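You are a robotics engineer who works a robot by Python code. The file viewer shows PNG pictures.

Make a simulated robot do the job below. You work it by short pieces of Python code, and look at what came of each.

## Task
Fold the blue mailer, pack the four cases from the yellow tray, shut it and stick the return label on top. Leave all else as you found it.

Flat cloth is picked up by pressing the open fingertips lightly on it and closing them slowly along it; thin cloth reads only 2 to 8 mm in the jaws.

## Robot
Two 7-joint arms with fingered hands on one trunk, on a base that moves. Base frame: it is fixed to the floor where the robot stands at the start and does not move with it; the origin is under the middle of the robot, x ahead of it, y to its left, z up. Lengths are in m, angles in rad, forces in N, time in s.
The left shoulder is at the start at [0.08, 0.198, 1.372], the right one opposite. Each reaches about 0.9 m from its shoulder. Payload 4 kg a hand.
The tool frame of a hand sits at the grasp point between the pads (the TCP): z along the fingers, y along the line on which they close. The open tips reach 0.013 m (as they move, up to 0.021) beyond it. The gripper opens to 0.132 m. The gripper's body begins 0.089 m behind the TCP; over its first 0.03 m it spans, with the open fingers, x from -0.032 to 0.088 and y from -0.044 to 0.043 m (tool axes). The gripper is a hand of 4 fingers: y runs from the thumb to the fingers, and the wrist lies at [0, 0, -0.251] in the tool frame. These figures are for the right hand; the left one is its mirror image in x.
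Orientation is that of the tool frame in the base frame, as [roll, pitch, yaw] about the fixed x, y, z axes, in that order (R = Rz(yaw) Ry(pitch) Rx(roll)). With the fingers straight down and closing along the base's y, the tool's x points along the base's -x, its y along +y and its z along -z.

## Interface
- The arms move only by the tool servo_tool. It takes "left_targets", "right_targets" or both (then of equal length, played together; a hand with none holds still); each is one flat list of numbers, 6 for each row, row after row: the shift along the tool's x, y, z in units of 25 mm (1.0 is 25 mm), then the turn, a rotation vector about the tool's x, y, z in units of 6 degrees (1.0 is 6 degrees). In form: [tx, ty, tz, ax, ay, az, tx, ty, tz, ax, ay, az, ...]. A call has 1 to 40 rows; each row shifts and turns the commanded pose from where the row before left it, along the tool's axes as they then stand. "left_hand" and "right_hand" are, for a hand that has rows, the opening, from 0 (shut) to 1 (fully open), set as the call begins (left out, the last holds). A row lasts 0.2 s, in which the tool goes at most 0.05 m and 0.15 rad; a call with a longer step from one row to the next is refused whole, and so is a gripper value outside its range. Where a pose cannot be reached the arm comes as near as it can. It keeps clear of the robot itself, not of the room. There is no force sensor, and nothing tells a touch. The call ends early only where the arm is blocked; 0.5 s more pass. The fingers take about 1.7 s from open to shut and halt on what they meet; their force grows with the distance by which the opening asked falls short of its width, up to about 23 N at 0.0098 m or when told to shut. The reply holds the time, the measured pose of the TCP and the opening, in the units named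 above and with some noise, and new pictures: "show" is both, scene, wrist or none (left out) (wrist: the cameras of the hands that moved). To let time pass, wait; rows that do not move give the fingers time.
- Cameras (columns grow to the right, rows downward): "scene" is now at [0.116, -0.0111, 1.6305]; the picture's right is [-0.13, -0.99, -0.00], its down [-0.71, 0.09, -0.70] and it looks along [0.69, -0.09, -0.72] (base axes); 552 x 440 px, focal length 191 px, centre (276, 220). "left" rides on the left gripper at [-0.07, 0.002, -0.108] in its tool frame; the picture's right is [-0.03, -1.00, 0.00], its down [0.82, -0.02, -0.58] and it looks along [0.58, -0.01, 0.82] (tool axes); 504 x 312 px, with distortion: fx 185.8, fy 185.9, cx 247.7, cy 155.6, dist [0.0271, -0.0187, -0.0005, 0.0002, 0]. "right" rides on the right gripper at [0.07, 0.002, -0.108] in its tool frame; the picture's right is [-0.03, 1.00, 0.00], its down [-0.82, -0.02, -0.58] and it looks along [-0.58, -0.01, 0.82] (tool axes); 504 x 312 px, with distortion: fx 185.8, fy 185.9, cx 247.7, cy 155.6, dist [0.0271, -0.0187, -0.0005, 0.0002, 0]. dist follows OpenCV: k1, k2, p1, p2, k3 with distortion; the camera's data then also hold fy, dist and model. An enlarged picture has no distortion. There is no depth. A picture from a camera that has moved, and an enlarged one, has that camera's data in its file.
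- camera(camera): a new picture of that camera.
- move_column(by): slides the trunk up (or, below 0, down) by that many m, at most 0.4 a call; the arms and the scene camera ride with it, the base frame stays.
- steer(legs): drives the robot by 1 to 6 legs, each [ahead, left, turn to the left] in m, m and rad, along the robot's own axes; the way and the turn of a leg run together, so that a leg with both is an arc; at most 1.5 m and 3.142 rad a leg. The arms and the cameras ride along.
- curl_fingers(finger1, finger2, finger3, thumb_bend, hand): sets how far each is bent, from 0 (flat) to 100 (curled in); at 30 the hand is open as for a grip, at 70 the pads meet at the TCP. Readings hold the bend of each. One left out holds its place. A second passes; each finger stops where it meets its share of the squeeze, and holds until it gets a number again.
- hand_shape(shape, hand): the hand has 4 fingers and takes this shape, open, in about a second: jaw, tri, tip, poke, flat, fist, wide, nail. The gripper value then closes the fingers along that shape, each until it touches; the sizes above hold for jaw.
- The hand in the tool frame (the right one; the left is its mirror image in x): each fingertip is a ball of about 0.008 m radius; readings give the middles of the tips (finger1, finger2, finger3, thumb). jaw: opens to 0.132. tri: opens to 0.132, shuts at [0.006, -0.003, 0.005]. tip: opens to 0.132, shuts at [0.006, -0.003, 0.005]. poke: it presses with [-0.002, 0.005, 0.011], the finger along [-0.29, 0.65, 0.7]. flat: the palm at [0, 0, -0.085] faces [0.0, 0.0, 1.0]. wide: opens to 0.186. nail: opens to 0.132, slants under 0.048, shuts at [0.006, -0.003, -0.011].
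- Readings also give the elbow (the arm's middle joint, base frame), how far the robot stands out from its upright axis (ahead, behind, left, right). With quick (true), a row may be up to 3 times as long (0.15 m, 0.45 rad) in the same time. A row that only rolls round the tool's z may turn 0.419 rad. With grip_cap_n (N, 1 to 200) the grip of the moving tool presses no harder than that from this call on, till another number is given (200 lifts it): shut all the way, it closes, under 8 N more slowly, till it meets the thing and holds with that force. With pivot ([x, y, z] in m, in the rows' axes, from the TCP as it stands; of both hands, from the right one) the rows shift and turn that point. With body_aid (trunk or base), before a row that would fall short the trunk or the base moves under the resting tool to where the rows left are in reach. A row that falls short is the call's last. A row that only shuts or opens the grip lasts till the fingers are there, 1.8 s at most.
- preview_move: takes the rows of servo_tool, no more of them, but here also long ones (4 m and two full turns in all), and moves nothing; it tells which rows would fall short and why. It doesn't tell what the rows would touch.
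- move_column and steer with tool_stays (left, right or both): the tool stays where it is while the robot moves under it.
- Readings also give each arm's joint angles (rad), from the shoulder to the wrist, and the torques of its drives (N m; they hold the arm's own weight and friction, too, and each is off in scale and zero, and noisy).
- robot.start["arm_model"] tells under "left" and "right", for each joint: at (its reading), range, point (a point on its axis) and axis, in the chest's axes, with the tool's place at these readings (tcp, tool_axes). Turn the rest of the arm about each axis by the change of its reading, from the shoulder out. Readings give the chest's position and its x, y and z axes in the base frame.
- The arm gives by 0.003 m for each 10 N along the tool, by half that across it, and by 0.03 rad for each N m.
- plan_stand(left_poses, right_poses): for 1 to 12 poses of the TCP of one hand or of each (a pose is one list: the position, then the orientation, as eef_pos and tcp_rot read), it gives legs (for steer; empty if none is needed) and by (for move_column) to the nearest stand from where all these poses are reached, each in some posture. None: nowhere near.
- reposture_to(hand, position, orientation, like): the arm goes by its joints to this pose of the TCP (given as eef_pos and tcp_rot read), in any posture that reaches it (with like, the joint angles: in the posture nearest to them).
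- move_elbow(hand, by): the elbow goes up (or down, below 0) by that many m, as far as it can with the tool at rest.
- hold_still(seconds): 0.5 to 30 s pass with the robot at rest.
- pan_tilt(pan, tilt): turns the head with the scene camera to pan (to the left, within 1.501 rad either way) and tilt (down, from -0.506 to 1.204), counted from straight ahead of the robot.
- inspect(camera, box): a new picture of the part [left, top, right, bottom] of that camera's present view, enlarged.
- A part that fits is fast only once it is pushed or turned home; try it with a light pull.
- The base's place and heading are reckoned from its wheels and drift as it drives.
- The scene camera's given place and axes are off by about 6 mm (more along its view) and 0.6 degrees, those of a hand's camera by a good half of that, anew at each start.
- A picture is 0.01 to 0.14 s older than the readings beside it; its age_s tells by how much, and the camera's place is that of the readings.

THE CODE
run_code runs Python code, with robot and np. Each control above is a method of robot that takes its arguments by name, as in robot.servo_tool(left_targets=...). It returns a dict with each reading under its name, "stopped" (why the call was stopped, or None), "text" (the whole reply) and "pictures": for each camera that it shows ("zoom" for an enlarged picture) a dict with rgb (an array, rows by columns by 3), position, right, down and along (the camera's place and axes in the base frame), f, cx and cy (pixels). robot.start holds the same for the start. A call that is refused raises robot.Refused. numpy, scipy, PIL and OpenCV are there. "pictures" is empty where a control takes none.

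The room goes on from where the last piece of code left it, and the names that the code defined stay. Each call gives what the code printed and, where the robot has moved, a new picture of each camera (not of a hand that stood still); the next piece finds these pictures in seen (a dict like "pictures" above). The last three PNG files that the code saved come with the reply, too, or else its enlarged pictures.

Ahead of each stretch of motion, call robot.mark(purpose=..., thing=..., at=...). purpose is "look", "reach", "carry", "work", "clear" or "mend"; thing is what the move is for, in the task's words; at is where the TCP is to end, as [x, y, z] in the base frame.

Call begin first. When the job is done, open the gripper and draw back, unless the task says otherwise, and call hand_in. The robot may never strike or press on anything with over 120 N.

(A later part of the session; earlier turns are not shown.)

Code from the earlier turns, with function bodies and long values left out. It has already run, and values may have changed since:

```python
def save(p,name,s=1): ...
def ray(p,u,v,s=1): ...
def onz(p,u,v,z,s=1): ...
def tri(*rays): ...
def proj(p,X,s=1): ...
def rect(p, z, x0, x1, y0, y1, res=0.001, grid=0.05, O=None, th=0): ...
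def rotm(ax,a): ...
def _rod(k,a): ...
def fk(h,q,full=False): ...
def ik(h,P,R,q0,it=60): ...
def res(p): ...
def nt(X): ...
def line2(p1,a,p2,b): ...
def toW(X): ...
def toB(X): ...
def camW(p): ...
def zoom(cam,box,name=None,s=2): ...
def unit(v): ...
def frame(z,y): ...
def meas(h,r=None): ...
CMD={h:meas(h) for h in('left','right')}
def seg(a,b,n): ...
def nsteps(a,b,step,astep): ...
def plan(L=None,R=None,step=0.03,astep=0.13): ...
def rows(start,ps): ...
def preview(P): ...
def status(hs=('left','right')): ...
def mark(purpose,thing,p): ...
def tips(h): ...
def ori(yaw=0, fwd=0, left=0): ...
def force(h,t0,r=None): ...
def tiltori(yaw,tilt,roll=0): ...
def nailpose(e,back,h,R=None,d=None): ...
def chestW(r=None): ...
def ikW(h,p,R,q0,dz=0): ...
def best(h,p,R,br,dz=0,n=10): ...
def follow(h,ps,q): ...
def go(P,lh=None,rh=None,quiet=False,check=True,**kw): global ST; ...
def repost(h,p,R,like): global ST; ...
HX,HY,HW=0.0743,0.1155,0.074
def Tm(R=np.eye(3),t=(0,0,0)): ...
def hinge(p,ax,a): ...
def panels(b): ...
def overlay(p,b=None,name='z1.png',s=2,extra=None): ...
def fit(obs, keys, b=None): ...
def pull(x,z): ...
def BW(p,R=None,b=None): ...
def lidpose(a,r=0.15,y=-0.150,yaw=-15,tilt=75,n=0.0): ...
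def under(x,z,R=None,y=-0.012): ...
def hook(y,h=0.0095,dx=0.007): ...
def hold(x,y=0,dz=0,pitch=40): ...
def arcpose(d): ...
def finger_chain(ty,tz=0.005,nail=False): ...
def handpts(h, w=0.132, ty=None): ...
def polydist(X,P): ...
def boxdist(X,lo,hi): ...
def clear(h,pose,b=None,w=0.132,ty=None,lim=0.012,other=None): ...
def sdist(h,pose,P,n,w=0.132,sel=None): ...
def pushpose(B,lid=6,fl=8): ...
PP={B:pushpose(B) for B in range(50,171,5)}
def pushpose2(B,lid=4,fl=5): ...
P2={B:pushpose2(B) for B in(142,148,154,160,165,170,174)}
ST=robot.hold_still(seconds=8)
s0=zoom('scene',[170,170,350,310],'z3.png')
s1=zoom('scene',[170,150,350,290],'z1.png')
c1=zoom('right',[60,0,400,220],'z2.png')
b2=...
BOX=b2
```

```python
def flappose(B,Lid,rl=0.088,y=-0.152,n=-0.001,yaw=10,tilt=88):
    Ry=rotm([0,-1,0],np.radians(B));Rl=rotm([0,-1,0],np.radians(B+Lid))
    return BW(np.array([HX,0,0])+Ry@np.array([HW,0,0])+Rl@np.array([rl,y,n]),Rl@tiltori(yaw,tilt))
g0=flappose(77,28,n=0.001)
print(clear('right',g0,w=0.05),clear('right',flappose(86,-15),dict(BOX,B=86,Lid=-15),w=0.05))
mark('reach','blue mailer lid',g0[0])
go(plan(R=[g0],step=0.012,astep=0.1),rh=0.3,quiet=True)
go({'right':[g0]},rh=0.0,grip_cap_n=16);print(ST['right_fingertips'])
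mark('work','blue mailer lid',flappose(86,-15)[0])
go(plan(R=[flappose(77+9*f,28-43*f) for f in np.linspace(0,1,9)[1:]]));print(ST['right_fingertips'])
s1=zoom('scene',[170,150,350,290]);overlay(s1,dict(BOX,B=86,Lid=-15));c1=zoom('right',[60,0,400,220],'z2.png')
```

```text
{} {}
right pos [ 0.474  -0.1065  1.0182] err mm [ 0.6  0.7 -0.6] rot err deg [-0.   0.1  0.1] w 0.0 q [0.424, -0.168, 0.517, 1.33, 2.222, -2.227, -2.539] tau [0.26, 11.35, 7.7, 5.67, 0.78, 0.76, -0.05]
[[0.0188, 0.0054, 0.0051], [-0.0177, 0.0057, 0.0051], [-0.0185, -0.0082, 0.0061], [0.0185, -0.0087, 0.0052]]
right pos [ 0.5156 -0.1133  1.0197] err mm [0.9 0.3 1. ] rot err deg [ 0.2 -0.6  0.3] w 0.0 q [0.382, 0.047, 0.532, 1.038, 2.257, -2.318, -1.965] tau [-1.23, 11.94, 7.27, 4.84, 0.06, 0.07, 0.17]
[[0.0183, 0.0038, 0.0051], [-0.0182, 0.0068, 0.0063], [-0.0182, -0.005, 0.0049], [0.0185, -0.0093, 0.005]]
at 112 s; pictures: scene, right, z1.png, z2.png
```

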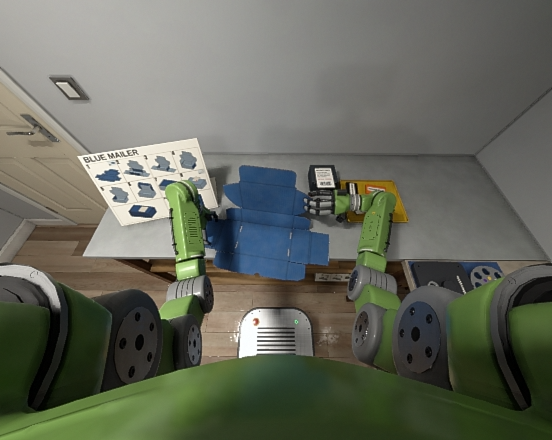

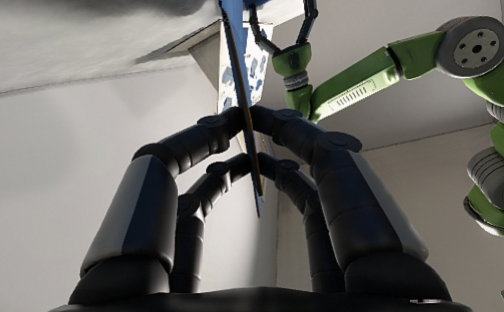

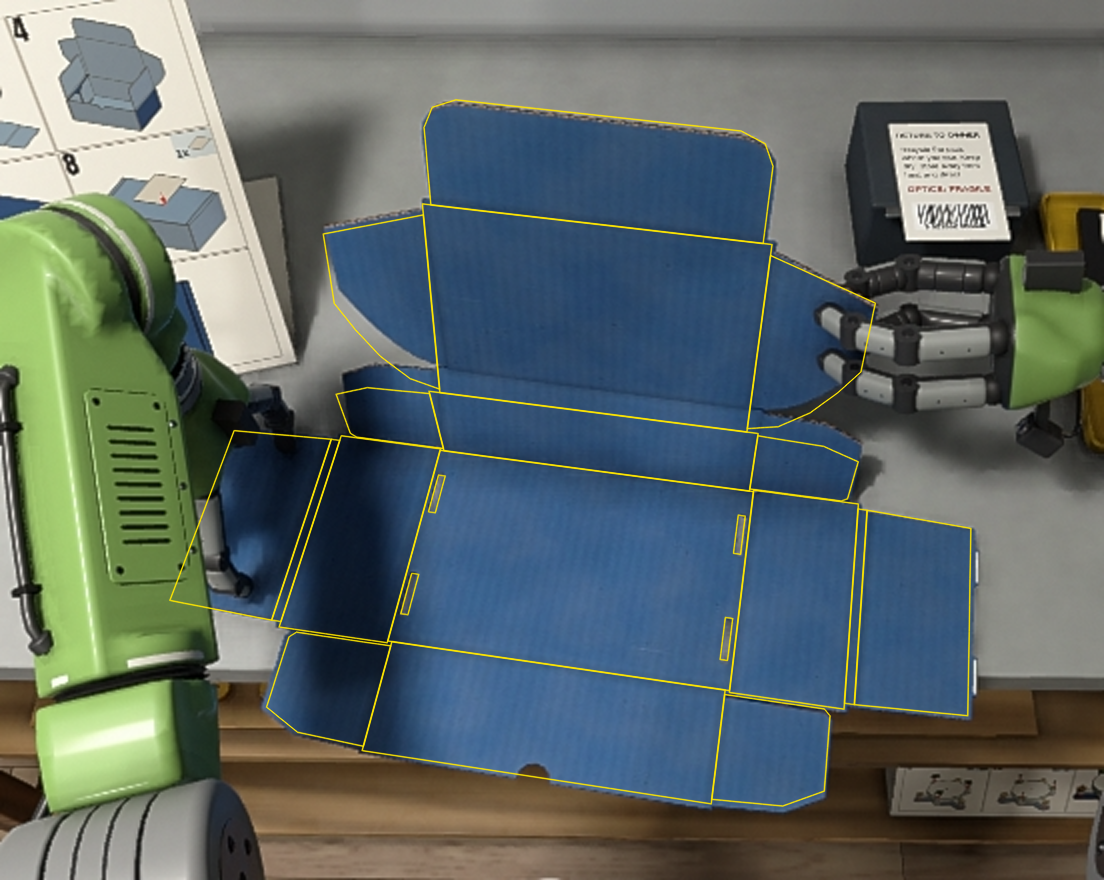

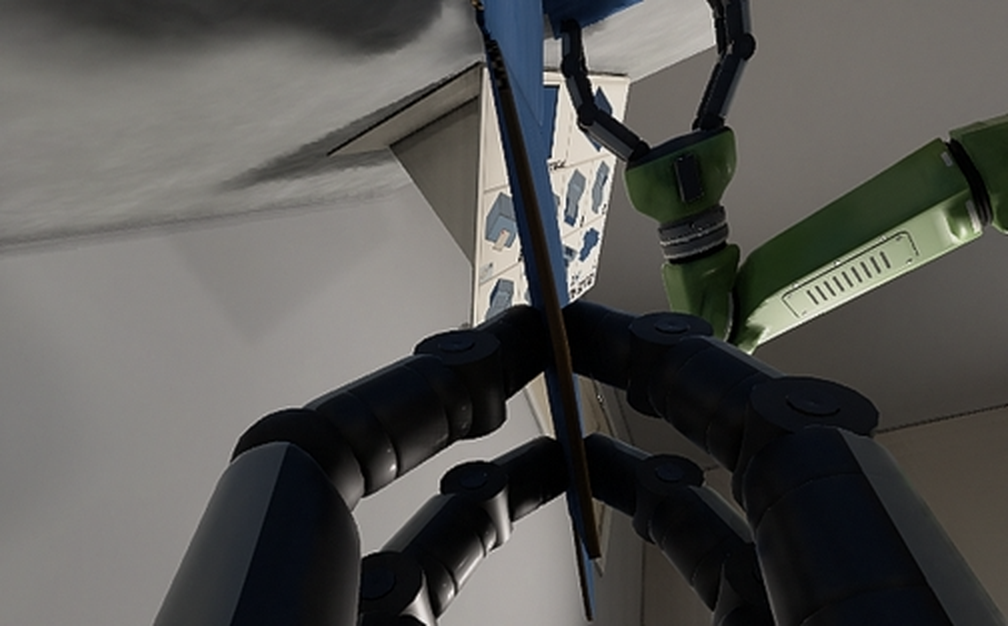

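```python
b2=fit([(s1,'Lid',1,775,243),(s1,'Lid',2,422,203),(s1,'fL',5,323,229),(s1,'fL',4,336,288),(s1,'fR',5,876,303),(s1,'B',1,760,411),(s1,'B',2,430,367),(s1,'eBL',3,343,375),(s1,'eBR',3,861,444),(c1,'fR',5,600,557),(c1,'fR',4,565,335)],['B','Lid','fR'],dict(BOX,B=70,Lid=5))
go(plan(R=[flappose(86+8*f,-15-17*f) for f in np.linspace(0,1,4)[1:]]));print(ST['right_fingertips'])
s1=zoom('scene',[170,150,350,290],'z1.png');c1=zoom('right',[60,0,400,220],'z2.png')
```

```text
{'B': 69.872, 'Lid': 9.4444, 'fR': 10.328} res mm [-2.   0.  -0.3 -0.4  1.1 -0.3  2.4  2.  -1.7  2.4  0.2 -0.2  4.7  1.8 -0.2  2.3 -1.8  0.2 -1.2 -0.3 -0.6  1.2]
right pos [ 0.5197 -0.1154  1.0169] err mm [ 2.7 -1.4  3.9] rot err deg [ 0.2 -1.2  0.2] w 0.0 q [0.379, 0.087, 0.531, 0.972, 2.272, -2.342, -1.833] tau [-1.26, 7.72, 4.14, 2.21, -1.31, -1.73, 0.28]
[[0.0183, 0.0038, 0.0051], [-0.0184, 0.0103, 0.0071], [-0.0181, -0.0037, 0.0051], [0.0185, -0.0093, 0.005]]
at 113 s; pictures: scene, right, z1.png, z2.png
```

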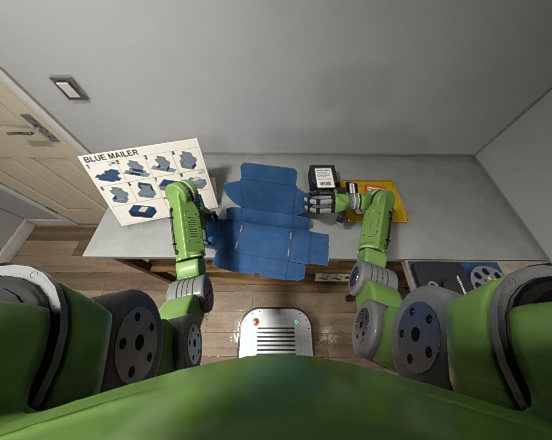

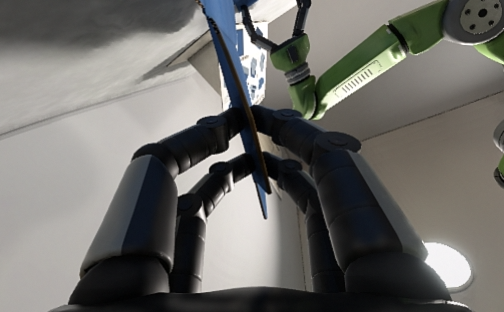

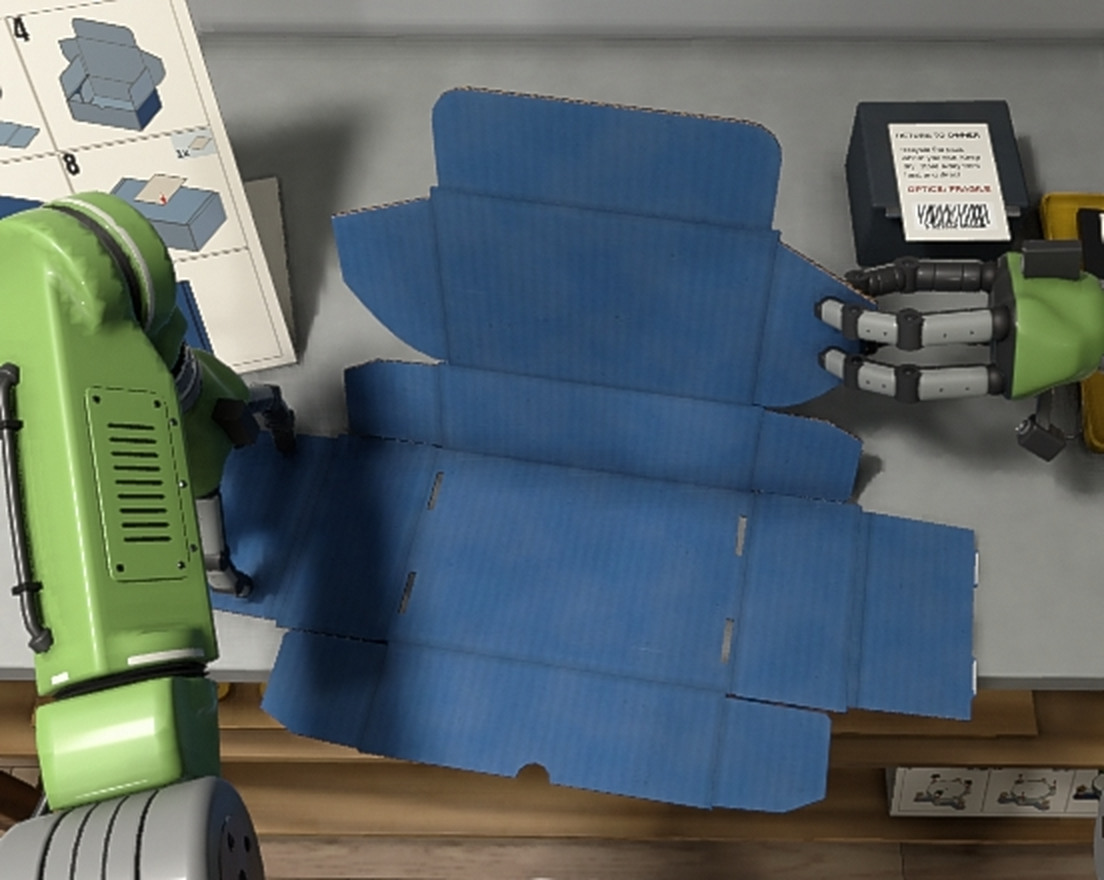

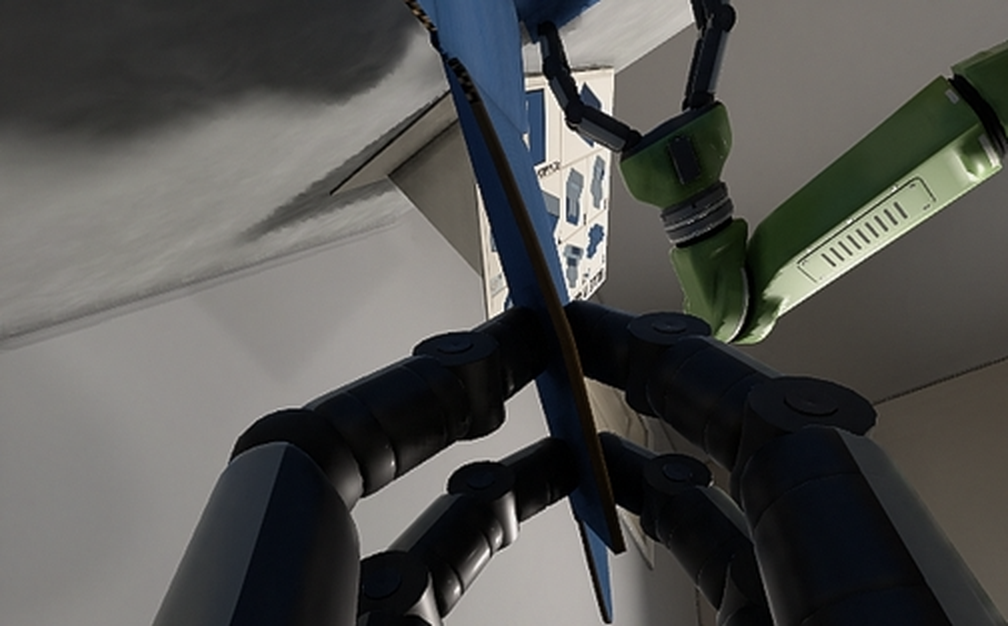

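```python
mark('clear','blue mailer lid',flappose(78,20)[0])
go(plan(R=[flappose(86,-15),flappose(80,5),flappose(80,18)]),quiet=True)
go({'right':[flappose(80,18)]},rh=0.6,grip_cap_n=200)
s1=zoom('scene',[170,150,350,290],'z1.png');c1=zoom('right',[60,0,400,220],'z2.png')
```

```text
right pos [ 0.4824 -0.1079  1.0217] err mm [ 0.4  0.6 -0.5] rot err deg [ 0.3  0.1 -0. ] w 0.0786 q [0.414, -0.129, 0.524, 1.288, 2.231, -2.243, -2.403] tau [0.09, 11.65, 7.91, 6.29, 0.73, 0.79, -0.09]
at 117 s; pictures: scene, right, z1.png, z2.png
```

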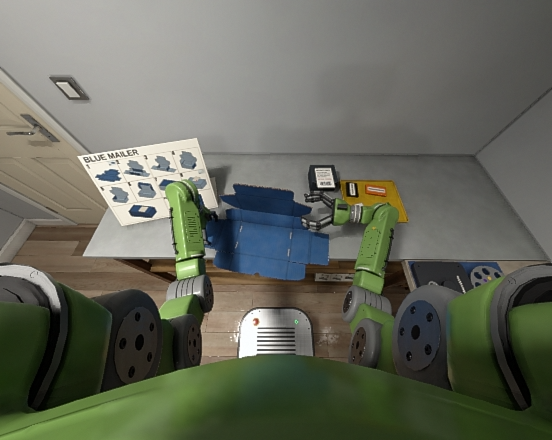

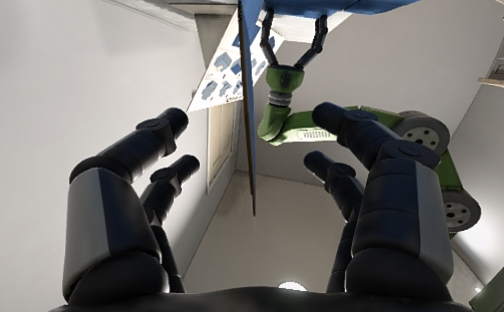

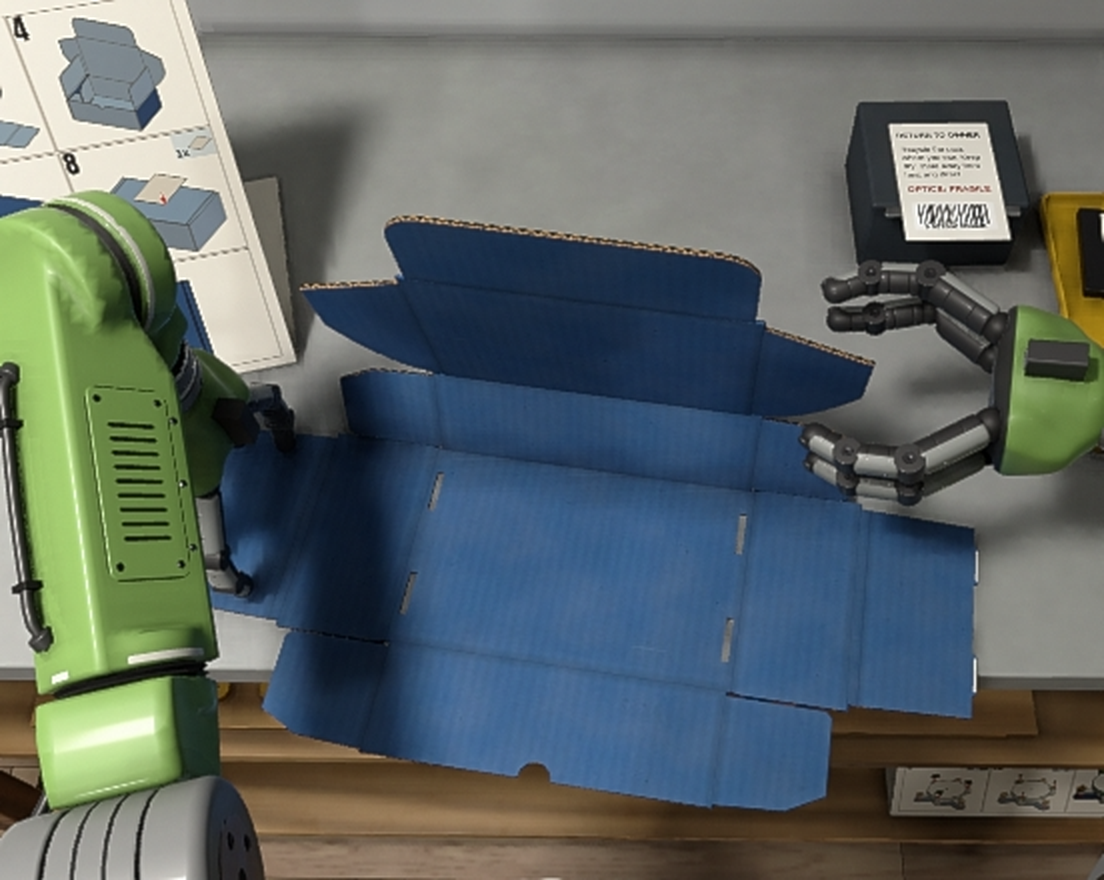

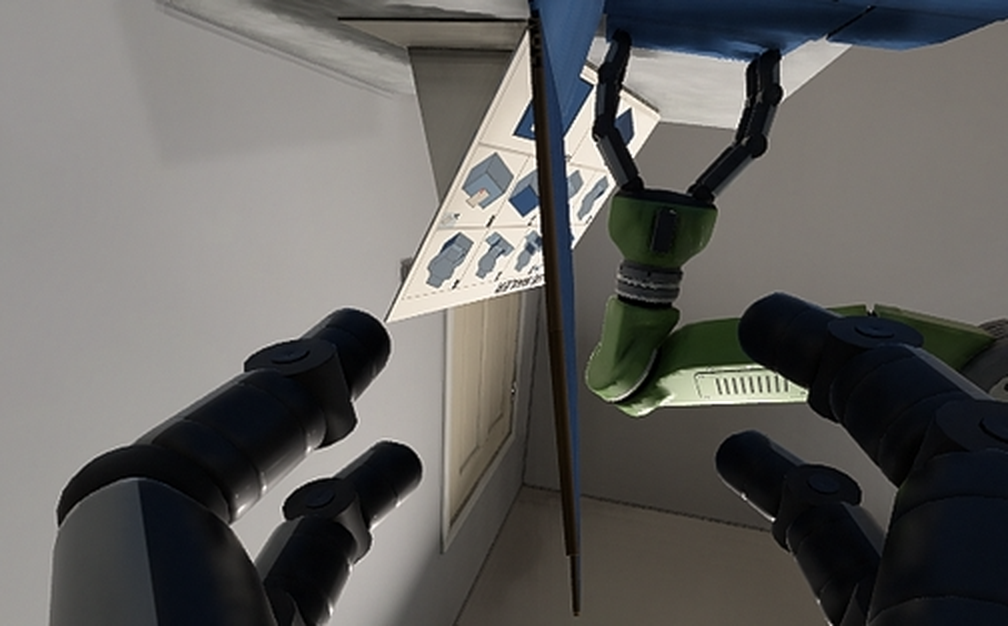

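```python
BOX=fit([(s1,'Lid',1,765,323),(s1,'Lid',2,398,279),(s1,'fL',5,301,289),(s1,'fR',5,874,365),(s1,'B',1,758,415),(s1,'B',2,432,373),(s1,'B',3,443,447),(s1,'eBL',3,341,379),(s1,'iR',2,974,529),(s1,'iR',1,971,716),(s1,'eFR',3,825,795),(s1,'eFL',3,262,707),(s1,'floor',0,728,694),(s1,'floor',3,388,641)],['x','y','yaw','B','Lid'],dict(BOX,B=75,Lid=22))
def scan(P,b=None,wl=0.132,wr=0.132,lim=0.008,ev=1):
    n=len(next(iter(P.values())));W={'left':wl,'right':wr}
    for i in list(range(0,n,ev)):
        ps={h:(P[h][i] if h in P else CMD[h]) for h in W};ww={h:(W[h](i) if callable(W[h]) else W[h]) for h in W};o={}
        for h in P:
            g='left' if h=='right' else 'right'
            c=clear(h,ps[h],b(i) if callable(b) else b,w=ww[h],lim=lim,other=(g,ps[g],ww[g]))
            if c:o[h]=c
        if o:print(i,o)
HL=hold(0.006,0.062,0,8)
RF=ori(12,47);upR=np.array([-0.018,0,0.005])
def frontpose(x,z,R=None,y=-0.058):
    R=RF if R is None else R;return BW(np.array([x,y,z])-R@upR,R)
pr,Rr=CMD['right'];pl,Rl=CMD['left']
Lp=[(pl+[-0.005,0,0.03],Rl),BW([-0.01,0.15,0.05],ori(130,4,0)),(HL[0]+[0,0,0.02],HL[1]),(HL[0]+[0,0,0.008],HL[1]),(HL[0]+[0,0,-0.007],HL[1])]
f1=frontpose(-0.178,0.01);Rm=seg((pr,Rr),f1,10)[4][1]
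Rp=[(pr-0.045*Rr[:,2]+[-0.01,0,0.01],Rr),(np.array([0.33,-0.12,0.98]),Rm),f1,frontpose(-0.162,-0.018),frontpose(-0.126,-0.051)]
P=plan(L=Lp,R=Rp,step=[0.025,0.03,0.03,0.015,0.012],astep=0.145);preview(P)
scan(P,wl=lambda i:max(0.03,0.094-0.016*i),wr=lambda i:max(0.03,0.079-0.016*i))
q=np.array(ST['right_joint angles'])
for w in P['right'][::3]:
    q,e=ikW('right',*w,q);print(w[0],np.round(q,2),round(e,4))
```

```text
{'x': 0.4292, 'y': 0.0531, 'yaw': -8.8516, 'B': 73.0391, 'Lid': 27.8333} res mm [-1.5  0.4 -0.7 -0.2  0.8 -0.6 -1.6  0.   1.7  0.4  2.5  0.4  0.7  2.8  0.6  1.5 -2.2  0.4 -2.4  0.8 -0.9 -1.7  2.7 -0.1  0.7 -1.7 -0.6  0. ]
25 rows: right hand would fall short: row 7, 8, 9, 10, 11, 12, 13, 14, 15, 16, 17 (row 7: the arm would meet the robot's body; short by 0.013 m and 0.07 rad; another posture of the arm reaches the last pose; with body_aid the robot looks for a place from which the rows are in reach)
left fingertips at the last pose, as now bent (base frame): [[0.715, -0.019, 0.862], [0.751, -0.019, 0.868], [0.75, 0.093, 0.867], [0.715, 0.092, 0.862]]
right fingertips at the last pose, as now bent (base frame): [[0.554, -0.045, 0.776], [0.578, -0.037, 0.802], [0.592, -0.129, 0.817], [0.567, -0.137, 0.791]]
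0 {'left': {'iL': ('f1tip', 0), 'table': ('f1tip', 3)}}
18 {'right': {'F': ('f3tip', 8)}}
19 {'left': {'floor': ('f1tip', 7)}, 'right': {'F': ('f32', 7)}}
20 {'left': {'floor': ('f1tip', 4), 'table': ('f1tip', 7)}, 'right': {'F': ('f31', 4)}}
21 {'left': {'floor': ('f1tip', 1), 'table': ('f1tip', 4)}, 'right': {'F': ('f31', 2)}}
22 {'left': {'floor': ('f1tip', -2), 'table': ('f1tip', 1)}, 'right': {'F': ('f31', 1), 'eFR': ('f31', 8)}}
23 {'left': {'floor': ('f1tip', -5), 'table': ('f1tip', -2)}, 'right': {'F': ('f31', 1), 'eFR': ('f31', 5)}}
24 {'left': {'floor': ('f1tip', -8), 'table': ('f1tip', -5)}, 'right': {'F': ('f30', -1), 'eFR': ('f30', 3)}}
[ 0.4755 -0.123   1.028 ] [ 0.46 -0.14  0.54  1.29  2.29 -2.32 -2.35] 0.0
[ 0.4405 -0.1466  1.0297] [ 0.58 -0.32  0.61  1.46  2.28 -2.35 -2.25] 0.0001
[ 0.3742 -0.1307  0.9999] [ 0.68 -0.78  0.58  1.91  1.87 -1.99 -2.41] 0.0
[ 0.3173 -0.1023  0.9653] [ 0.46 -1.13  0.37  2.23  1.39 -1.24 -2.66] 0.0001
[ 0.2792 -0.0491  0.9213] [-1.53 -0.92  0.22  2.22 -0.49 -1.52  0.2 ] 0.0
[0.2411 0.0041 0.8772] [-1.7  -0.56  0.3   1.9  -0.1  -2.16  0.64] 0.0
[0.2389 0.0202 0.8439] [-1.66 -0.43  0.28  1.73 -0.04 -2.18  0.72] 0.0
[0.2584 0.0172 0.8213] [-1.58 -0.41  0.23  1.69 -0.13 -2.02  0.62] 0.0
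[0.2798 0.0139 0.8015] [-1.49 -0.39  0.19  1.64 -0.22 -1.87  0.53] 0.0
at 117 s; pictures: scene
```

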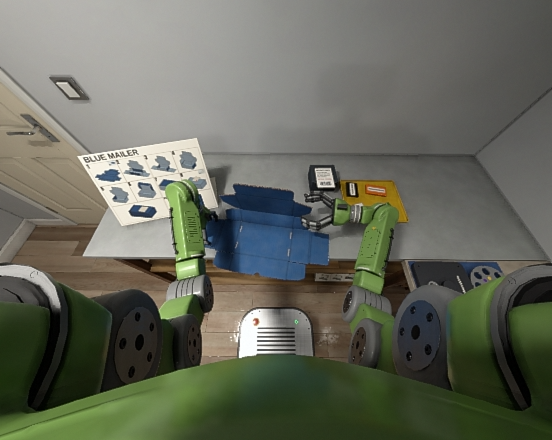

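```python
RF=ori(0,45)
def frontpose(x,z,R=None,y=-0.055):
    R=RF if R is None else R;return BW(np.array([x,y,z])-R@upR,R)
Lp=[(pl+[-0.005,0,0.03],Rl),BW([-0.01,0.15,0.05],ori(130,4,0)),(HL[0]+[0,0,0.02],HL[1]),(HL[0]+[0,0,0.008],HL[1]),(HL[0]+[0,0,-0.007],HL[1])]
Rp=[(pr-0.045*Rr[:,2]+[-0.01,0,0.01],Rr),(np.array([0.33,-0.07,0.96]),ori(-12,12,12)),frontpose(-0.180,0.012),frontpose(-0.165,-0.018),frontpose(-0.128,-0.056)]
P=plan(L=Lp,R=Rp,step=[0.025,0.03,0.03,0.015,0.012],astep=0.145);preview(P)
scan(P,wl=lambda i:max(0.03,0.094-0.016*i),wr=lambda i:max(0.03,0.079-0.016*i))
```

```text
32 rows: every row is in reach
left fingertips at the last pose, as now bent (base frame): [[0.715, -0.02, 0.863], [0.751, -0.02, 0.868], [0.75, 0.092, 0.868], [0.715, 0.091, 0.863]]
right fingertips at the last pose, as now bent (base frame): [[0.557, -0.033, 0.779], [0.583, -0.033, 0.805], [0.583, -0.127, 0.805], [0.557, -0.127, 0.78]]
0 {'left': {'iL': ('f1tip', 0), 'table': ('f1tip', 3)}}
4 {'right': {'fR': ('f3tip', 5)}}
5 {'right': {'fR': ('f3tip', 7)}}
26 {'left': {'floor': ('f1tip', 7)}}
27 {'left': {'floor': ('f1tip', 4), 'table': ('f1tip', 7)}}
28 {'left': {'floor': ('f1tip', 1), 'table': ('f1tip', 4)}}
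29 {'left': {'floor': ('f1tip', -2), 'table': ('f1tip', 1)}}
30 {'left': {'floor': ('f1tip', -5), 'table': ('f1tip', -2)}}
31 {'left': {'floor': ('f1tip', -8), 'table': ('f1tip', -5)}}
at 117 s; pictures: scene
```

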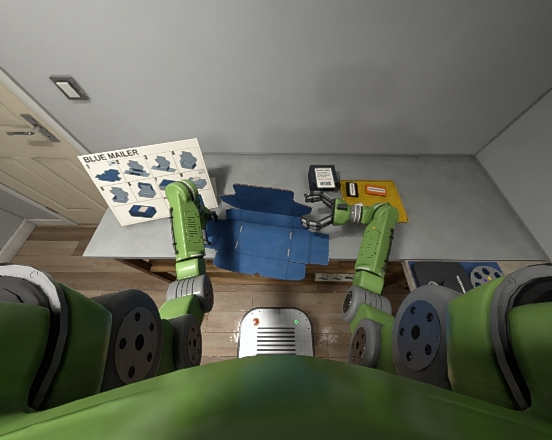

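```python
Rp[0]=(pr-0.058*Rr[:,2]+[-0.005,0,0.01],Rr)
P=plan(L=Lp,R=Rp,step=[0.03,0.03,0.03,0.015,0.012],astep=0.145)
mark('reach','blue mailer front wall',Rp[-1][0]);go(P,lh=0.2,rh=0.2);print(tips('left'),tips('right'))
s1=zoom('scene',[190,170,350,300]);overlay(s1)
```

```text
STOPPED stopped in row 12 (right hand): the arm was blocked; the commanded pose is now the measured one ['stopped in row 12 (right hand): the arm was blocked; the commanded pose is now the measured one']
left pos [0.4502 0.2446 0.9053] err mm [-11.5 133.8  34.8] rot err deg [  5.8   3.2 -67.5] w 0.0266 q [0.141, -0.183, 0.593, 1.585, 2.145, 2.559, -0.922] tau [-0.48, 9.0, 9.3, 6.19, 0.15, -0.12, 0.18]
right pos [ 0.3988 -0.1152  0.9995] err mm [ 120.6 -136.1  202.7] rot err deg [19.2  1.5 42.9] w 0.0265 q [0.353, -0.766, 0.719, 2.004, 1.442, -1.923, -1.595] tau [0.22, -0.46, 7.41, 6.26, 0.53, 0.64, -0.01]
Traceback (most recent call last):
  File "code73", line 3, in <module>
    mark('reach','blue mailer front wall',Rp[-1][0]);go(P,lh=0.2,rh=0.2);print(tips('left'),tips('right'))
                                                     ~~^^^^^^^^^^^^^^^^^
  File "code25", line 16, in go
    print('STOPPED',ST['stopped'],[l for l in ST['text'].split('\n') if 'reach' in l or 'block' in l]);status();raise RuntimeError('stopped')
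                                                                                                                ^^^^^^^^^^^^^^^^^^^^^^^^^^^^^
RuntimeError: stopped
at 120 s; pictures: scene, right, left
```

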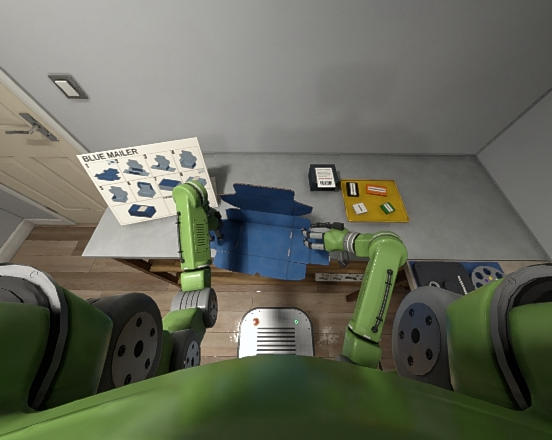

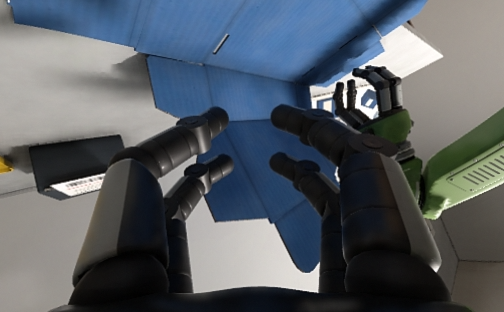

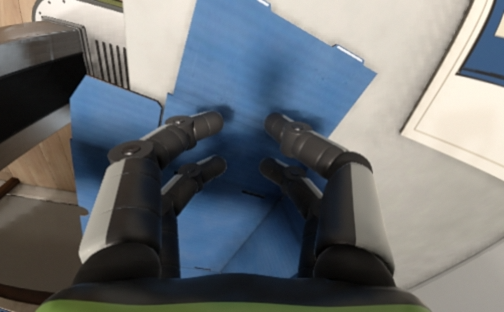

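```python
print(ST['text'])
CMD={h:meas(h) for h in('left','right')}
q=np.array(ST['right_joint angles']);print(fk('right',q,True)[2]+chestW())
for i in range(9,15):
    q,e=ikW('right',*P['right'][i],q);pts=fk('right',q,True)[2]+chestW();print(i+1,P['right'][i][0],np.round(q,2),pts[2],pts[3])
s1=zoom('scene',[270,200,490,400],'z1.png')
```

```text
time: 120.2
left_eef_pos: [0.7008, 0.1673, 0.9053]
left_tcp_rot: [-3.108, -0.036, -1.18]
left_grip_width: 0.0266
left_shape: jaw
left_bend: [62.0, 62.0, 63.0, 62.0]
left_fingertips: [[-0.0177, 0.0211, 0.0046], [0.0181, 0.0211, 0.0051], [0.0176, -0.021, 0.0046], [-0.0192, -0.0215, 0.0051]]
left_joint angles: [0.141, -0.183, 0.593, 1.585, 2.145, 2.559, -0.922]
left_joint torques: [-0.48, 9.0, 9.3, 6.19, 0.15, -0.12, 0.18]
left_elbow: [0.4103, 0.089, 1.0653]
right_eef_pos: [0.7063, -0.1961, 0.9995]
right_tcp_rot: [2.678, 0.779, -2.714]
right_grip_width: 0.0265
right_shape: jaw
right_bend: [62.0, 62.0, 62.0, 62.0]
right_fingertips: [[0.0185, 0.021, 0.0057], [-0.018, 0.0216, 0.0062], [-0.018, -0.0215, 0.0051], [0.0173, -0.0214, 0.0052]]
right_joint angles: [0.353, -0.766, 0.719, 2.004, 1.442, -1.923, -1.595]
right_joint torques: [0.22, -0.46, 7.41, 6.26, 0.53, 0.64, -0.01]
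right_elbow: [0.3177, -0.3066, 1.0803]
left joints allow a turn about the tool's z of: [2.269, -4.014]
right joints allow a turn about the tool's z of: [0.0, -1.571]
trunk travel left (down, up): [-0.778, 0.062]
robot x, y, heading: [0.2944, -0.1447, 0.157]
stands out: [0.514, 0.275, 0.339, 0.324]
chest position: [0.2946, -0.1401, 1.3689]
chest axes: [[0.988, 0.1547, -0.0009], [-0.1547, 0.988, -0.0002], [0.0008, 0.0003, 1.0]]
head pan, tilt: [-0.002, 1.051]
stopped in row 12 (right hand): the arm was blocked; the commanded pose is now the measured one
[[ 0.0792 -0.1927  1.4692]
 [ 0.0793 -0.1927  1.3692]
 [-0.0297 -0.1524  1.248 ]
 [-0.0031 -0.1622  1.0786]
 [ 0.0945 -0.1981  1.0821]
 [ 0.2747 -0.2646  1.1605]
 [ 0.3089 -0.2227  1.1161]]
10 [ 0.3975 -0.1172  1.0009] [ 0.4  -0.75  0.71  1.98  1.52 -1.96 -1.66] [-0.0258 -0.1482  1.246 ] [ 0.002  -0.1599  1.0769]
11 [ 0.3878 -0.1105  0.9951] [ 0.31 -0.81  0.72  2.04  1.36 -1.9  -1.52] [-0.0359 -0.1559  1.2527] [-0.0143 -0.1627  1.0824]
12 [ 0.3782 -0.1037  0.9892] [ 0.2  -0.85  0.75  2.08  1.21 -1.86 -1.35] [-0.0444 -0.1677  1.2584] [-0.0264 -0.1714  1.0876]
13 [ 0.3686 -0.097   0.9834] [ 0.08 -0.89  0.78  2.09  1.07 -1.85 -1.14] [-0.0503 -0.1827  1.2629] [-0.0323 -0.1842  1.092 ]
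14 [ 0.3589 -0.0902  0.9775] [-0.05 -0.91  0.83  2.08  0.96 -1.88 -0.92] [-0.0531 -0.1991  1.2661] [-0.0311 -0.1981  1.0958]
15 [ 0.3493 -0.0835  0.9717] [-0.17 -0.93  0.89  2.04  0.89 -1.95 -0.68] [-0.0531 -0.2147  1.2683] [-0.0236 -0.2099  1.0992]
at 120 s; pictures: z1.png
```

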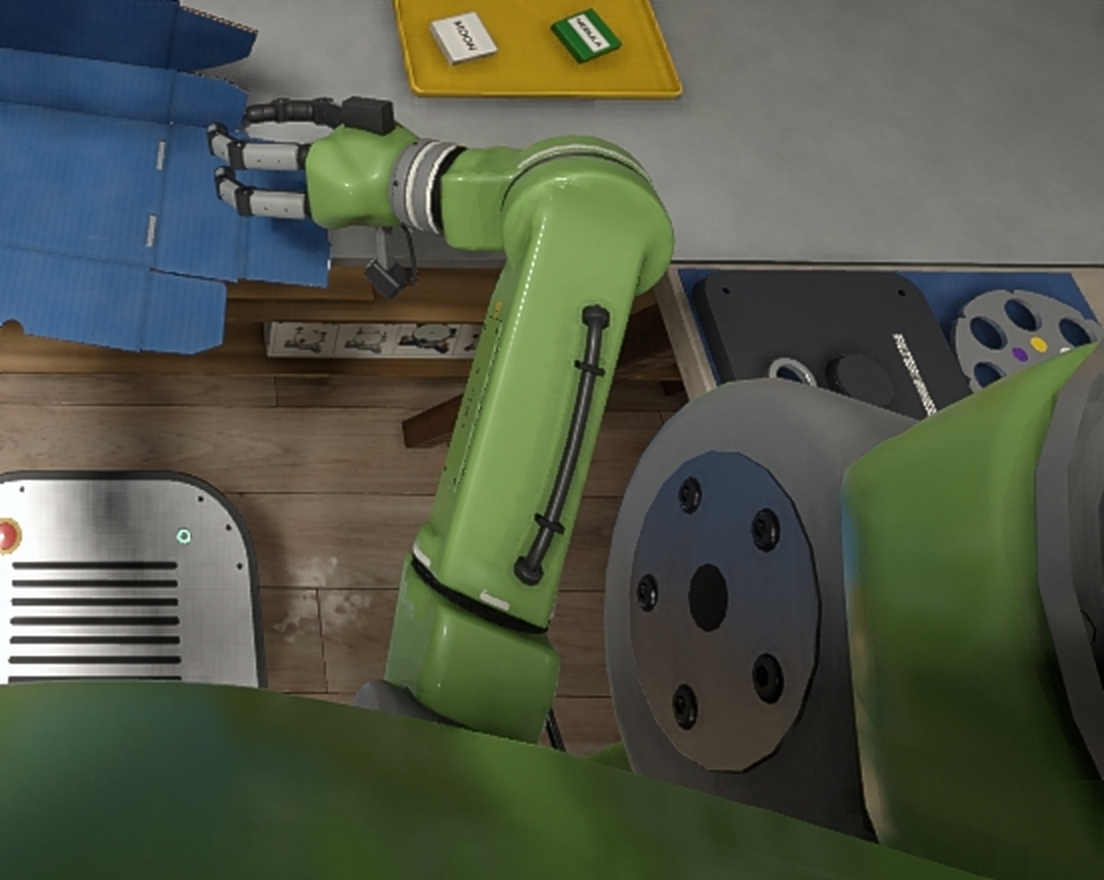

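```python
def armscan(P,ev=2):
    for h,ps in P.items():
        q=np.array(ST[h+'_joint angles'])
        for i,w in enumerate(ps):
            q,e=ikW(h,*w,q)
            if i%ev==0 or i==len(ps)-1:
                pts=fk(h,q,True)[2]+chestW();print(h[0],i,w[0].round(3),np.round(q,2),'j3',pts[2].round(2),'j4',pts[3].round(2),'' if e<1e-3 else 'FAIL')
pr,Rr=CMD['right']
Lp=[BW([-0.01,0.14,0.05],ori(140,5,0)),(HL[0]+[0,0,0.02],HL[1]),(HL[0]+[0,0,0.008],HL[1]),(HL[0]+[0,0,-0.007],HL[1])]
Rp=[(np.array([0.37,-0.06,0.97]),ori(-12,8,8)),frontpose(-0.180,0.012),frontpose(-0.165,-0.018),frontpose(-0.128,-0.056)]
P=plan(L=Lp,R=Rp,step=[0.03,0.03,0.015,0.012],astep=0.145);preview(P);scan(P,wl=0.027,wr=0.027);armscan({'right':P['right']})
```

```text
22 rows: every row is in reach
left fingertips at the last pose, as now bent (base frame): [[0.717, 0.016, 0.862], [0.752, 0.016, 0.867], [0.752, 0.058, 0.867], [0.716, 0.058, 0.862]]
right fingertips at the last pose, as now bent (base frame): [[0.555, -0.061, 0.781], [0.581, -0.061, 0.806], [0.581, -0.103, 0.807], [0.555, -0.103, 0.781]]
16 {'left': {'floor': ('f1tip', 7)}}
17 {'left': {'floor': ('f1tip', 4), 'table': ('f1tip', 7)}}
18 {'left': {'floor': ('f1tip', 1), 'table': ('f1tip', 4)}}
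19 {'left': {'floor': ('f1tip', -2), 'table': ('f1tip', 1)}}
20 {'left': {'floor': ('f1tip', -5), 'table': ('f1tip', -2)}}
21 {'left': {'floor': ('f1tip', -8), 'table': ('f1tip', -5)}}
r 0 [ 0.395 -0.107  0.995] [ 0.24 -0.79  0.75  2.03  1.28 -1.89 -1.42] j3 [-0.04 -0.16  1.25] j4 [-0.01 -0.17  1.08] 
r 2 [ 0.386 -0.092  0.987] [-0.02 -0.82  0.85  2.02  1.02 -1.93 -0.98] j3 [-0.04 -0.19  1.25] j4 [-0.   -0.19  1.09] 
r 4 [ 0.378 -0.076  0.978] [-0.23 -0.81  1.01  1.87  0.92 -2.12 -0.52] j3 [-0.04 -0.22  1.25] j4 [ 0.03 -0.2   1.1 ] 
r 6 [ 0.37 -0.06  0.97] [-0.37 -0.78  1.21  1.6   0.96 -2.35 -0.08] j3 [-0.03 -0.24  1.25] j4 [ 0.07 -0.2   1.11] 
r 8 [ 0.329 -0.035  0.94 ] [-0.7  -0.86  0.96  1.85  0.53 -2.05 -0.02] j3 [-0.02 -0.27  1.26] j4 [ 0.02 -0.24  1.1 ] 
r 10 [ 0.288 -0.009  0.91 ] [-1.13 -0.87  0.84  1.85  0.18 -1.94  0.31] j3 [ 0.02 -0.31  1.26] j4 [ 0.04 -0.28  1.09] 
r 12 [0.247 0.016 0.88 ] [-1.53 -0.78  0.8   1.64  0.02 -2.09  0.76] j3 [ 0.07 -0.31  1.25] j4 [ 0.08 -0.27  1.08] 
r 14 [0.232 0.028 0.855] [-1.66 -0.67  0.76  1.47 -0.02 -2.15  0.94] j3 [ 0.09 -0.3   1.24] j4 [ 0.08 -0.25  1.07] 
r 16 [0.242 0.027 0.835] [-1.63 -0.65  0.71  1.44 -0.08 -2.05  0.89] j3 [ 0.08 -0.29  1.24] j4 [ 0.08 -0.25  1.07] 
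r 18 [0.256 0.024 0.82 ] [-1.57 -0.63  0.67  1.42 -0.14 -1.95  0.82] j3 [ 0.08 -0.29  1.23] j4 [ 0.08 -0.25  1.07] 
r 20 [0.271 0.022 0.804] [-1.51 -0.6   0.63  1.39 -0.2  -1.85  0.76] j3 [ 0.07 -0.29  1.23] j4 [ 0.08 -0.25  1.06] 
r 21 [0.278 0.021 0.797] [-1.48 -0.59  0.61  1.37 -0.22 -1.8   0.73] j3 [ 0.07 -0.29  1.23] j4 [ 0.07 -0.24  1.06]
at 120 s; pictures: scene
```

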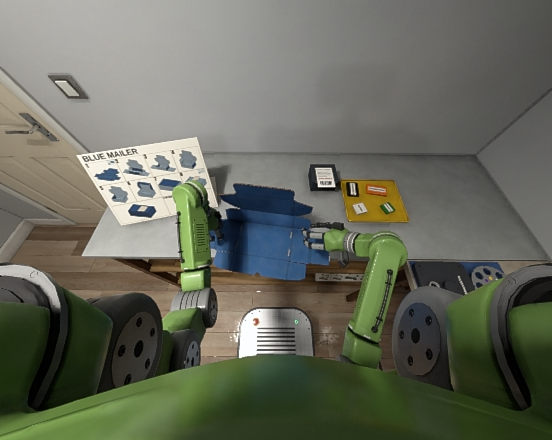

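```python
w1=(np.array([0.385,-0.06,0.97]),ori(-12,8,8));w0=(np.array([0.403,-0.088,0.985]),seg((pr,Rr),w1,2)[0][1])
pl,Rl=CMD['left']
Lp=[seg((pl,Rl),Lp[0],2)[0]]+Lp;Rp=[w0,w1]+Rp[1:]
P=plan(L=Lp,R=Rp,step=[0.03,0.03,0.03,0.015,0.012],astep=0.145);scan(P,wl=0.027,wr=0.027,lim=0.004)
mark('reach','blue mailer front wall',Rp[-1][0]);go(P);print(tips('left'),tips('right'))
s1=zoom('scene',[190,170,350,300]);overlay(s1)
```

```text
19 {'left': {'floor': ('f1tip', 1)}}
20 {'left': {'floor': ('f1tip', -2), 'table': ('f1tip', 1)}}
21 {'left': {'floor': ('f1tip', -5), 'table': ('f1tip', -2)}}
22 {'left': {'floor': ('f1tip', -8), 'table': ('f1tip', -5)}}
STOPPED stopped in row 1 (right hand): the arm was blocked; the commanded pose is now the measured one ['stopped in row 1 (right hand): the arm was blocked; the commanded pose is now the measured one']
left pos [0.4504 0.2446 0.9051] err mm [-11.3 133.8  34.6] rot err deg [  5.9   3.3 -67.5] w 0.0266 q [0.141, -0.183, 0.593, 1.585, 2.145, 2.56, -0.923] tau [-0.69, 8.46, 9.83, 6.52, 0.04, 0.0, 0.08]
right pos [ 0.3991 -0.1153  0.9996] err mm [ 120.8 -136.3  202.8] rot err deg [19.2  1.5 43. ] w 0.0265 q [0.353, -0.766, 0.721, 2.004, 1.443, -1.925, -1.593] tau [0.09, -0.34, 7.02, 6.26, 0.54, 0.76, -0.08]
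Traceback (most recent call last):
  File "code76", line 5, in <module>
    mark('reach','blue mailer front wall',Rp[-1][0]);go(P);print(tips('left'),tips('right'))
                                                     ~~^^^
  File "code25", line 16, in go
    print('STOPPED',ST['stopped'],[l for l in ST['text'].split('\n') if 'reach' in l or 'block' in l]);status();raise RuntimeError('stopped')
                                                                                                                ^^^^^^^^^^^^^^^^^^^^^^^^^^^^^
RuntimeError: stopped
at 121 s; pictures: scene
```

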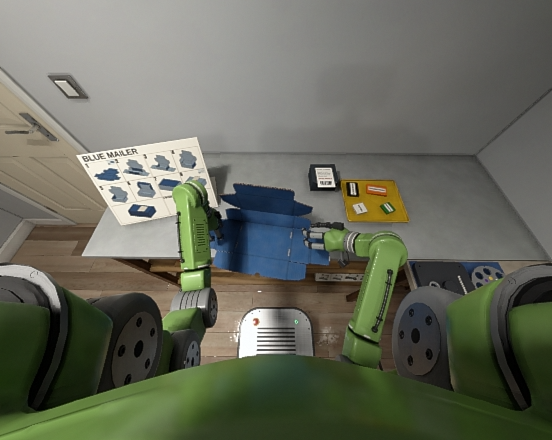

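```python
CMD={h:meas(h) for h in('left','right')}
pr,Rr=CMD['right']
w=(pr+[0.028,0.0,0.02],Rr);print(clear('right',w,w=0.027,lim=0.03))
mark('mend','right arm',w[0])
go(plan(R=[w],step=0.018));print([l for l in ST['text'].split('\n') if 'allow' in l])
```

```text
{'fR': ('f32', 14)}
right pos [ 0.4229 -0.1168  1.0196] err mm [-4.1 -1.4  0. ] rot err deg [ 0.1 -0.  -0. ] w 0.0265 q [0.323, -0.696, 0.785, 1.944, 1.457, -1.972, -1.494] tau [0.71, 2.79, 6.8, 6.44, 0.56, 0.72, -0.01]
["right joints allow a turn about the tool's z of: [0.175, -1.571]"]
at 122 s; pictures: scene, right
```

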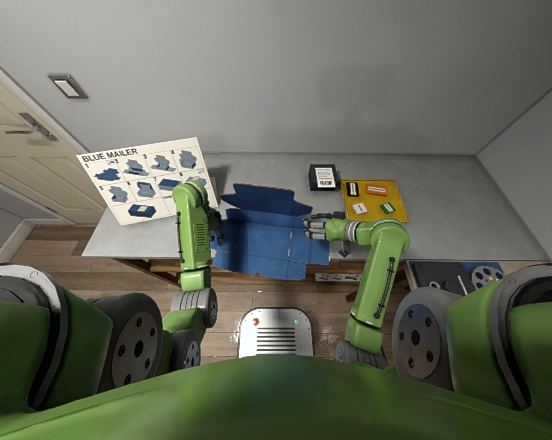

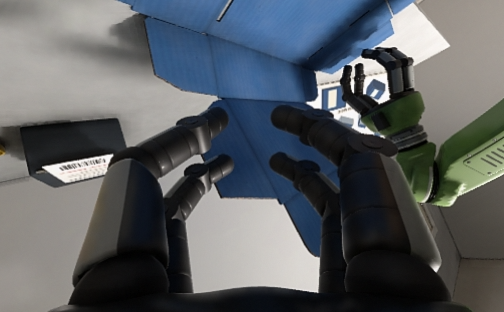

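```python
for a in(2,5,10,20):
    r=robot.preview_move(right_targets=[0,0,0,0,0,a/4]*4);print(a*6,r['text'][:300])
print(ST['text'])
```

```text
12 every row is in reach
right fingertips at the last pose, as now bent (base frame): [[0.709, -0.178, 1.015], [0.737, -0.172, 1.037], [0.758, -0.203, 1.019], [0.731, -0.208, 0.996]]
30 every row is in reach
right fingertips at the last pose, as now bent (base frame): [[0.713, -0.173, 1.022], [0.745, -0.176, 1.038], [0.755, -0.207, 1.012], [0.723, -0.204, 0.996]]
60 every row is in reach
right fingertips at the last pose, as now bent (base frame): [[0.723, -0.17, 1.032], [0.755, -0.185, 1.034], [0.745, -0.211, 1.002], [0.713, -0.195, 1.0]]
120 every row is in reach
right fingertips at the last pose, as now bent (base frame): [[0.748, -0.179, 1.038], [0.757, -0.205, 1.015], [0.719, -0.202, 0.996], [0.711, -0.175, 1.019]]
time: 122.4
left_eef_pos: [0.7009, 0.1672, 0.9051]
left_tcp_rot: [-3.107, -0.034, -1.18]
left_grip_width: 0.0266
left_shape: jaw
left_bend: [62.0, 62.0, 62.0, 62.0]
left_fingertips: [[-0.0177, 0.0211, 0.0046], [0.0181, 0.0211, 0.0051], [0.0176, -0.021, 0.0046], [-0.0192, -0.0215, 0.0051]]
left_joint angles: [0.141, -0.183, 0.595, 1.585, 2.145, 2.56, -0.923]
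left_joint torques: [-0.55, 8.17, 10.04, 6.47, 0.06, 0.01, 0.11]
left_elbow: [0.4103, 0.089, 1.0653]
right_eef_pos: [0.7304, -0.1939, 1.0196]
right_tcp_rot: [2.676, 0.78, -2.714]
right_grip_width: 0.0265
right_shape: jaw
right_bend: [62.0, 62.0, 62.0, 62.0]
right_fingertips: [[0.0185, 0.021, 0.0057], [-0.018, 0.0216, 0.0062], [-0.018, -0.0215, 0.0051], [0.0173, -0.0214, 0.0052]]
right_joint angles: [0.323, -0.696, 0.785, 1.944, 1.457, -1.972, -1.494]
right_joint torques: [0.71, 2.79, 6.8, 6.44, 0.56, 0.72, -0.01]
right_elbow: [0.3483, -0.3126, 1.0743]
right joints allow a turn about the tool's z of: [0.175, -1.571]
trunk travel left (down, up): [-0.778, 0.062]
robot x, y, heading: [0.2944, -0.1447, 0.157]
stands out: [0.514, 0.275, 0.339, 0.328]
chest position: [0.2953, -0.1406, 1.3679]
chest axes: [[0.988, 0.1547, -0.0013], [-0.1547, 0.988, -0.0001], [0.0013, 0.0003, 1.0]]
head pan, tilt: [-0.002, 1.051]
at 122 s; pictures: scene
```

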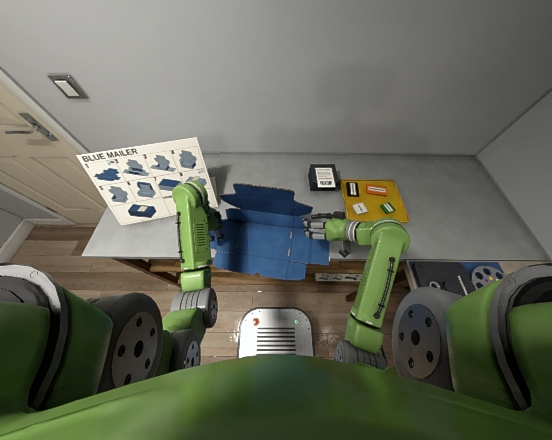

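```python
w1=(np.array([0.395,-0.075,0.985]),ori(-15,4,4))
Lp=[BW([-0.005,0.10,0.04],ori(165,7,0))]
P=plan(L=Lp,R=[w1],astep=0.145);scan(P,wl=0.027,wr=0.027,lim=0.008);armscan({'right':P['right']})
mark('reach','blue mailer front wall',Rp[-1][0]);go(P);print([l for l in ST['text'].split('\n') if 'allow' in l])
```

```text
r 0 [ 0.423 -0.11   1.015] [ 0.22 -0.71  0.82  1.96  1.31 -1.96 -1.32] j3 [-0.03 -0.17  1.24] j4 [ 0.03 -0.18  1.08] 
r 2 [ 0.415 -0.1    1.007] [ 0.02 -0.74  0.93  1.93  1.09 -2.05 -0.94] j3 [-0.03 -0.19  1.24] j4 [ 0.03 -0.19  1.09] 
r 4 [ 0.407 -0.09   0.998] [-0.16 -0.74  1.08  1.79  1.   -2.23 -0.53] j3 [-0.03 -0.21  1.24] j4 [ 0.06 -0.2   1.1 ] 
r 6 [ 0.399 -0.08   0.989] [-0.29 -0.72  1.27  1.53  1.02 -2.44 -0.13] j3 [-0.03 -0.22  1.24] j4 [ 0.09 -0.19  1.12] 
r 7 [ 0.395 -0.075  0.985] [-0.33 -0.7   1.37  1.36  1.06 -2.53  0.05] j3 [-0.02 -0.23  1.24] j4 [ 0.1  -0.19  1.13] 
left pos [0.4396 0.1532 0.9019] err mm [-0.1  0.5 -0.1] rot err deg [-0.2 -0.2  0. ] w 0.0266 q [-0.127, -0.176, 0.394, 1.827, 2.176, 2.48, 0.316] tau [-1.02, 7.91, 8.85, 6.13, 0.07, -0.05, 0.14]
right pos [ 0.3916 -0.0757  0.9849] err mm [-3.4 -0.7 -0.1] rot err deg [-0.1  0.  -0.1] w 0.0265 q [-0.332, -0.693, 1.347, 1.401, 1.096, -2.581, 0.094] tau [0.19, 7.25, 8.62, 5.7, -0.02, 0.2, -0.1]
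["left joints allow a turn about the tool's z of: [3.491, -2.618]", "right joints allow a turn about the tool's z of: [3.142, -3.316]"]
at 125 s; pictures: scene, right, left
```

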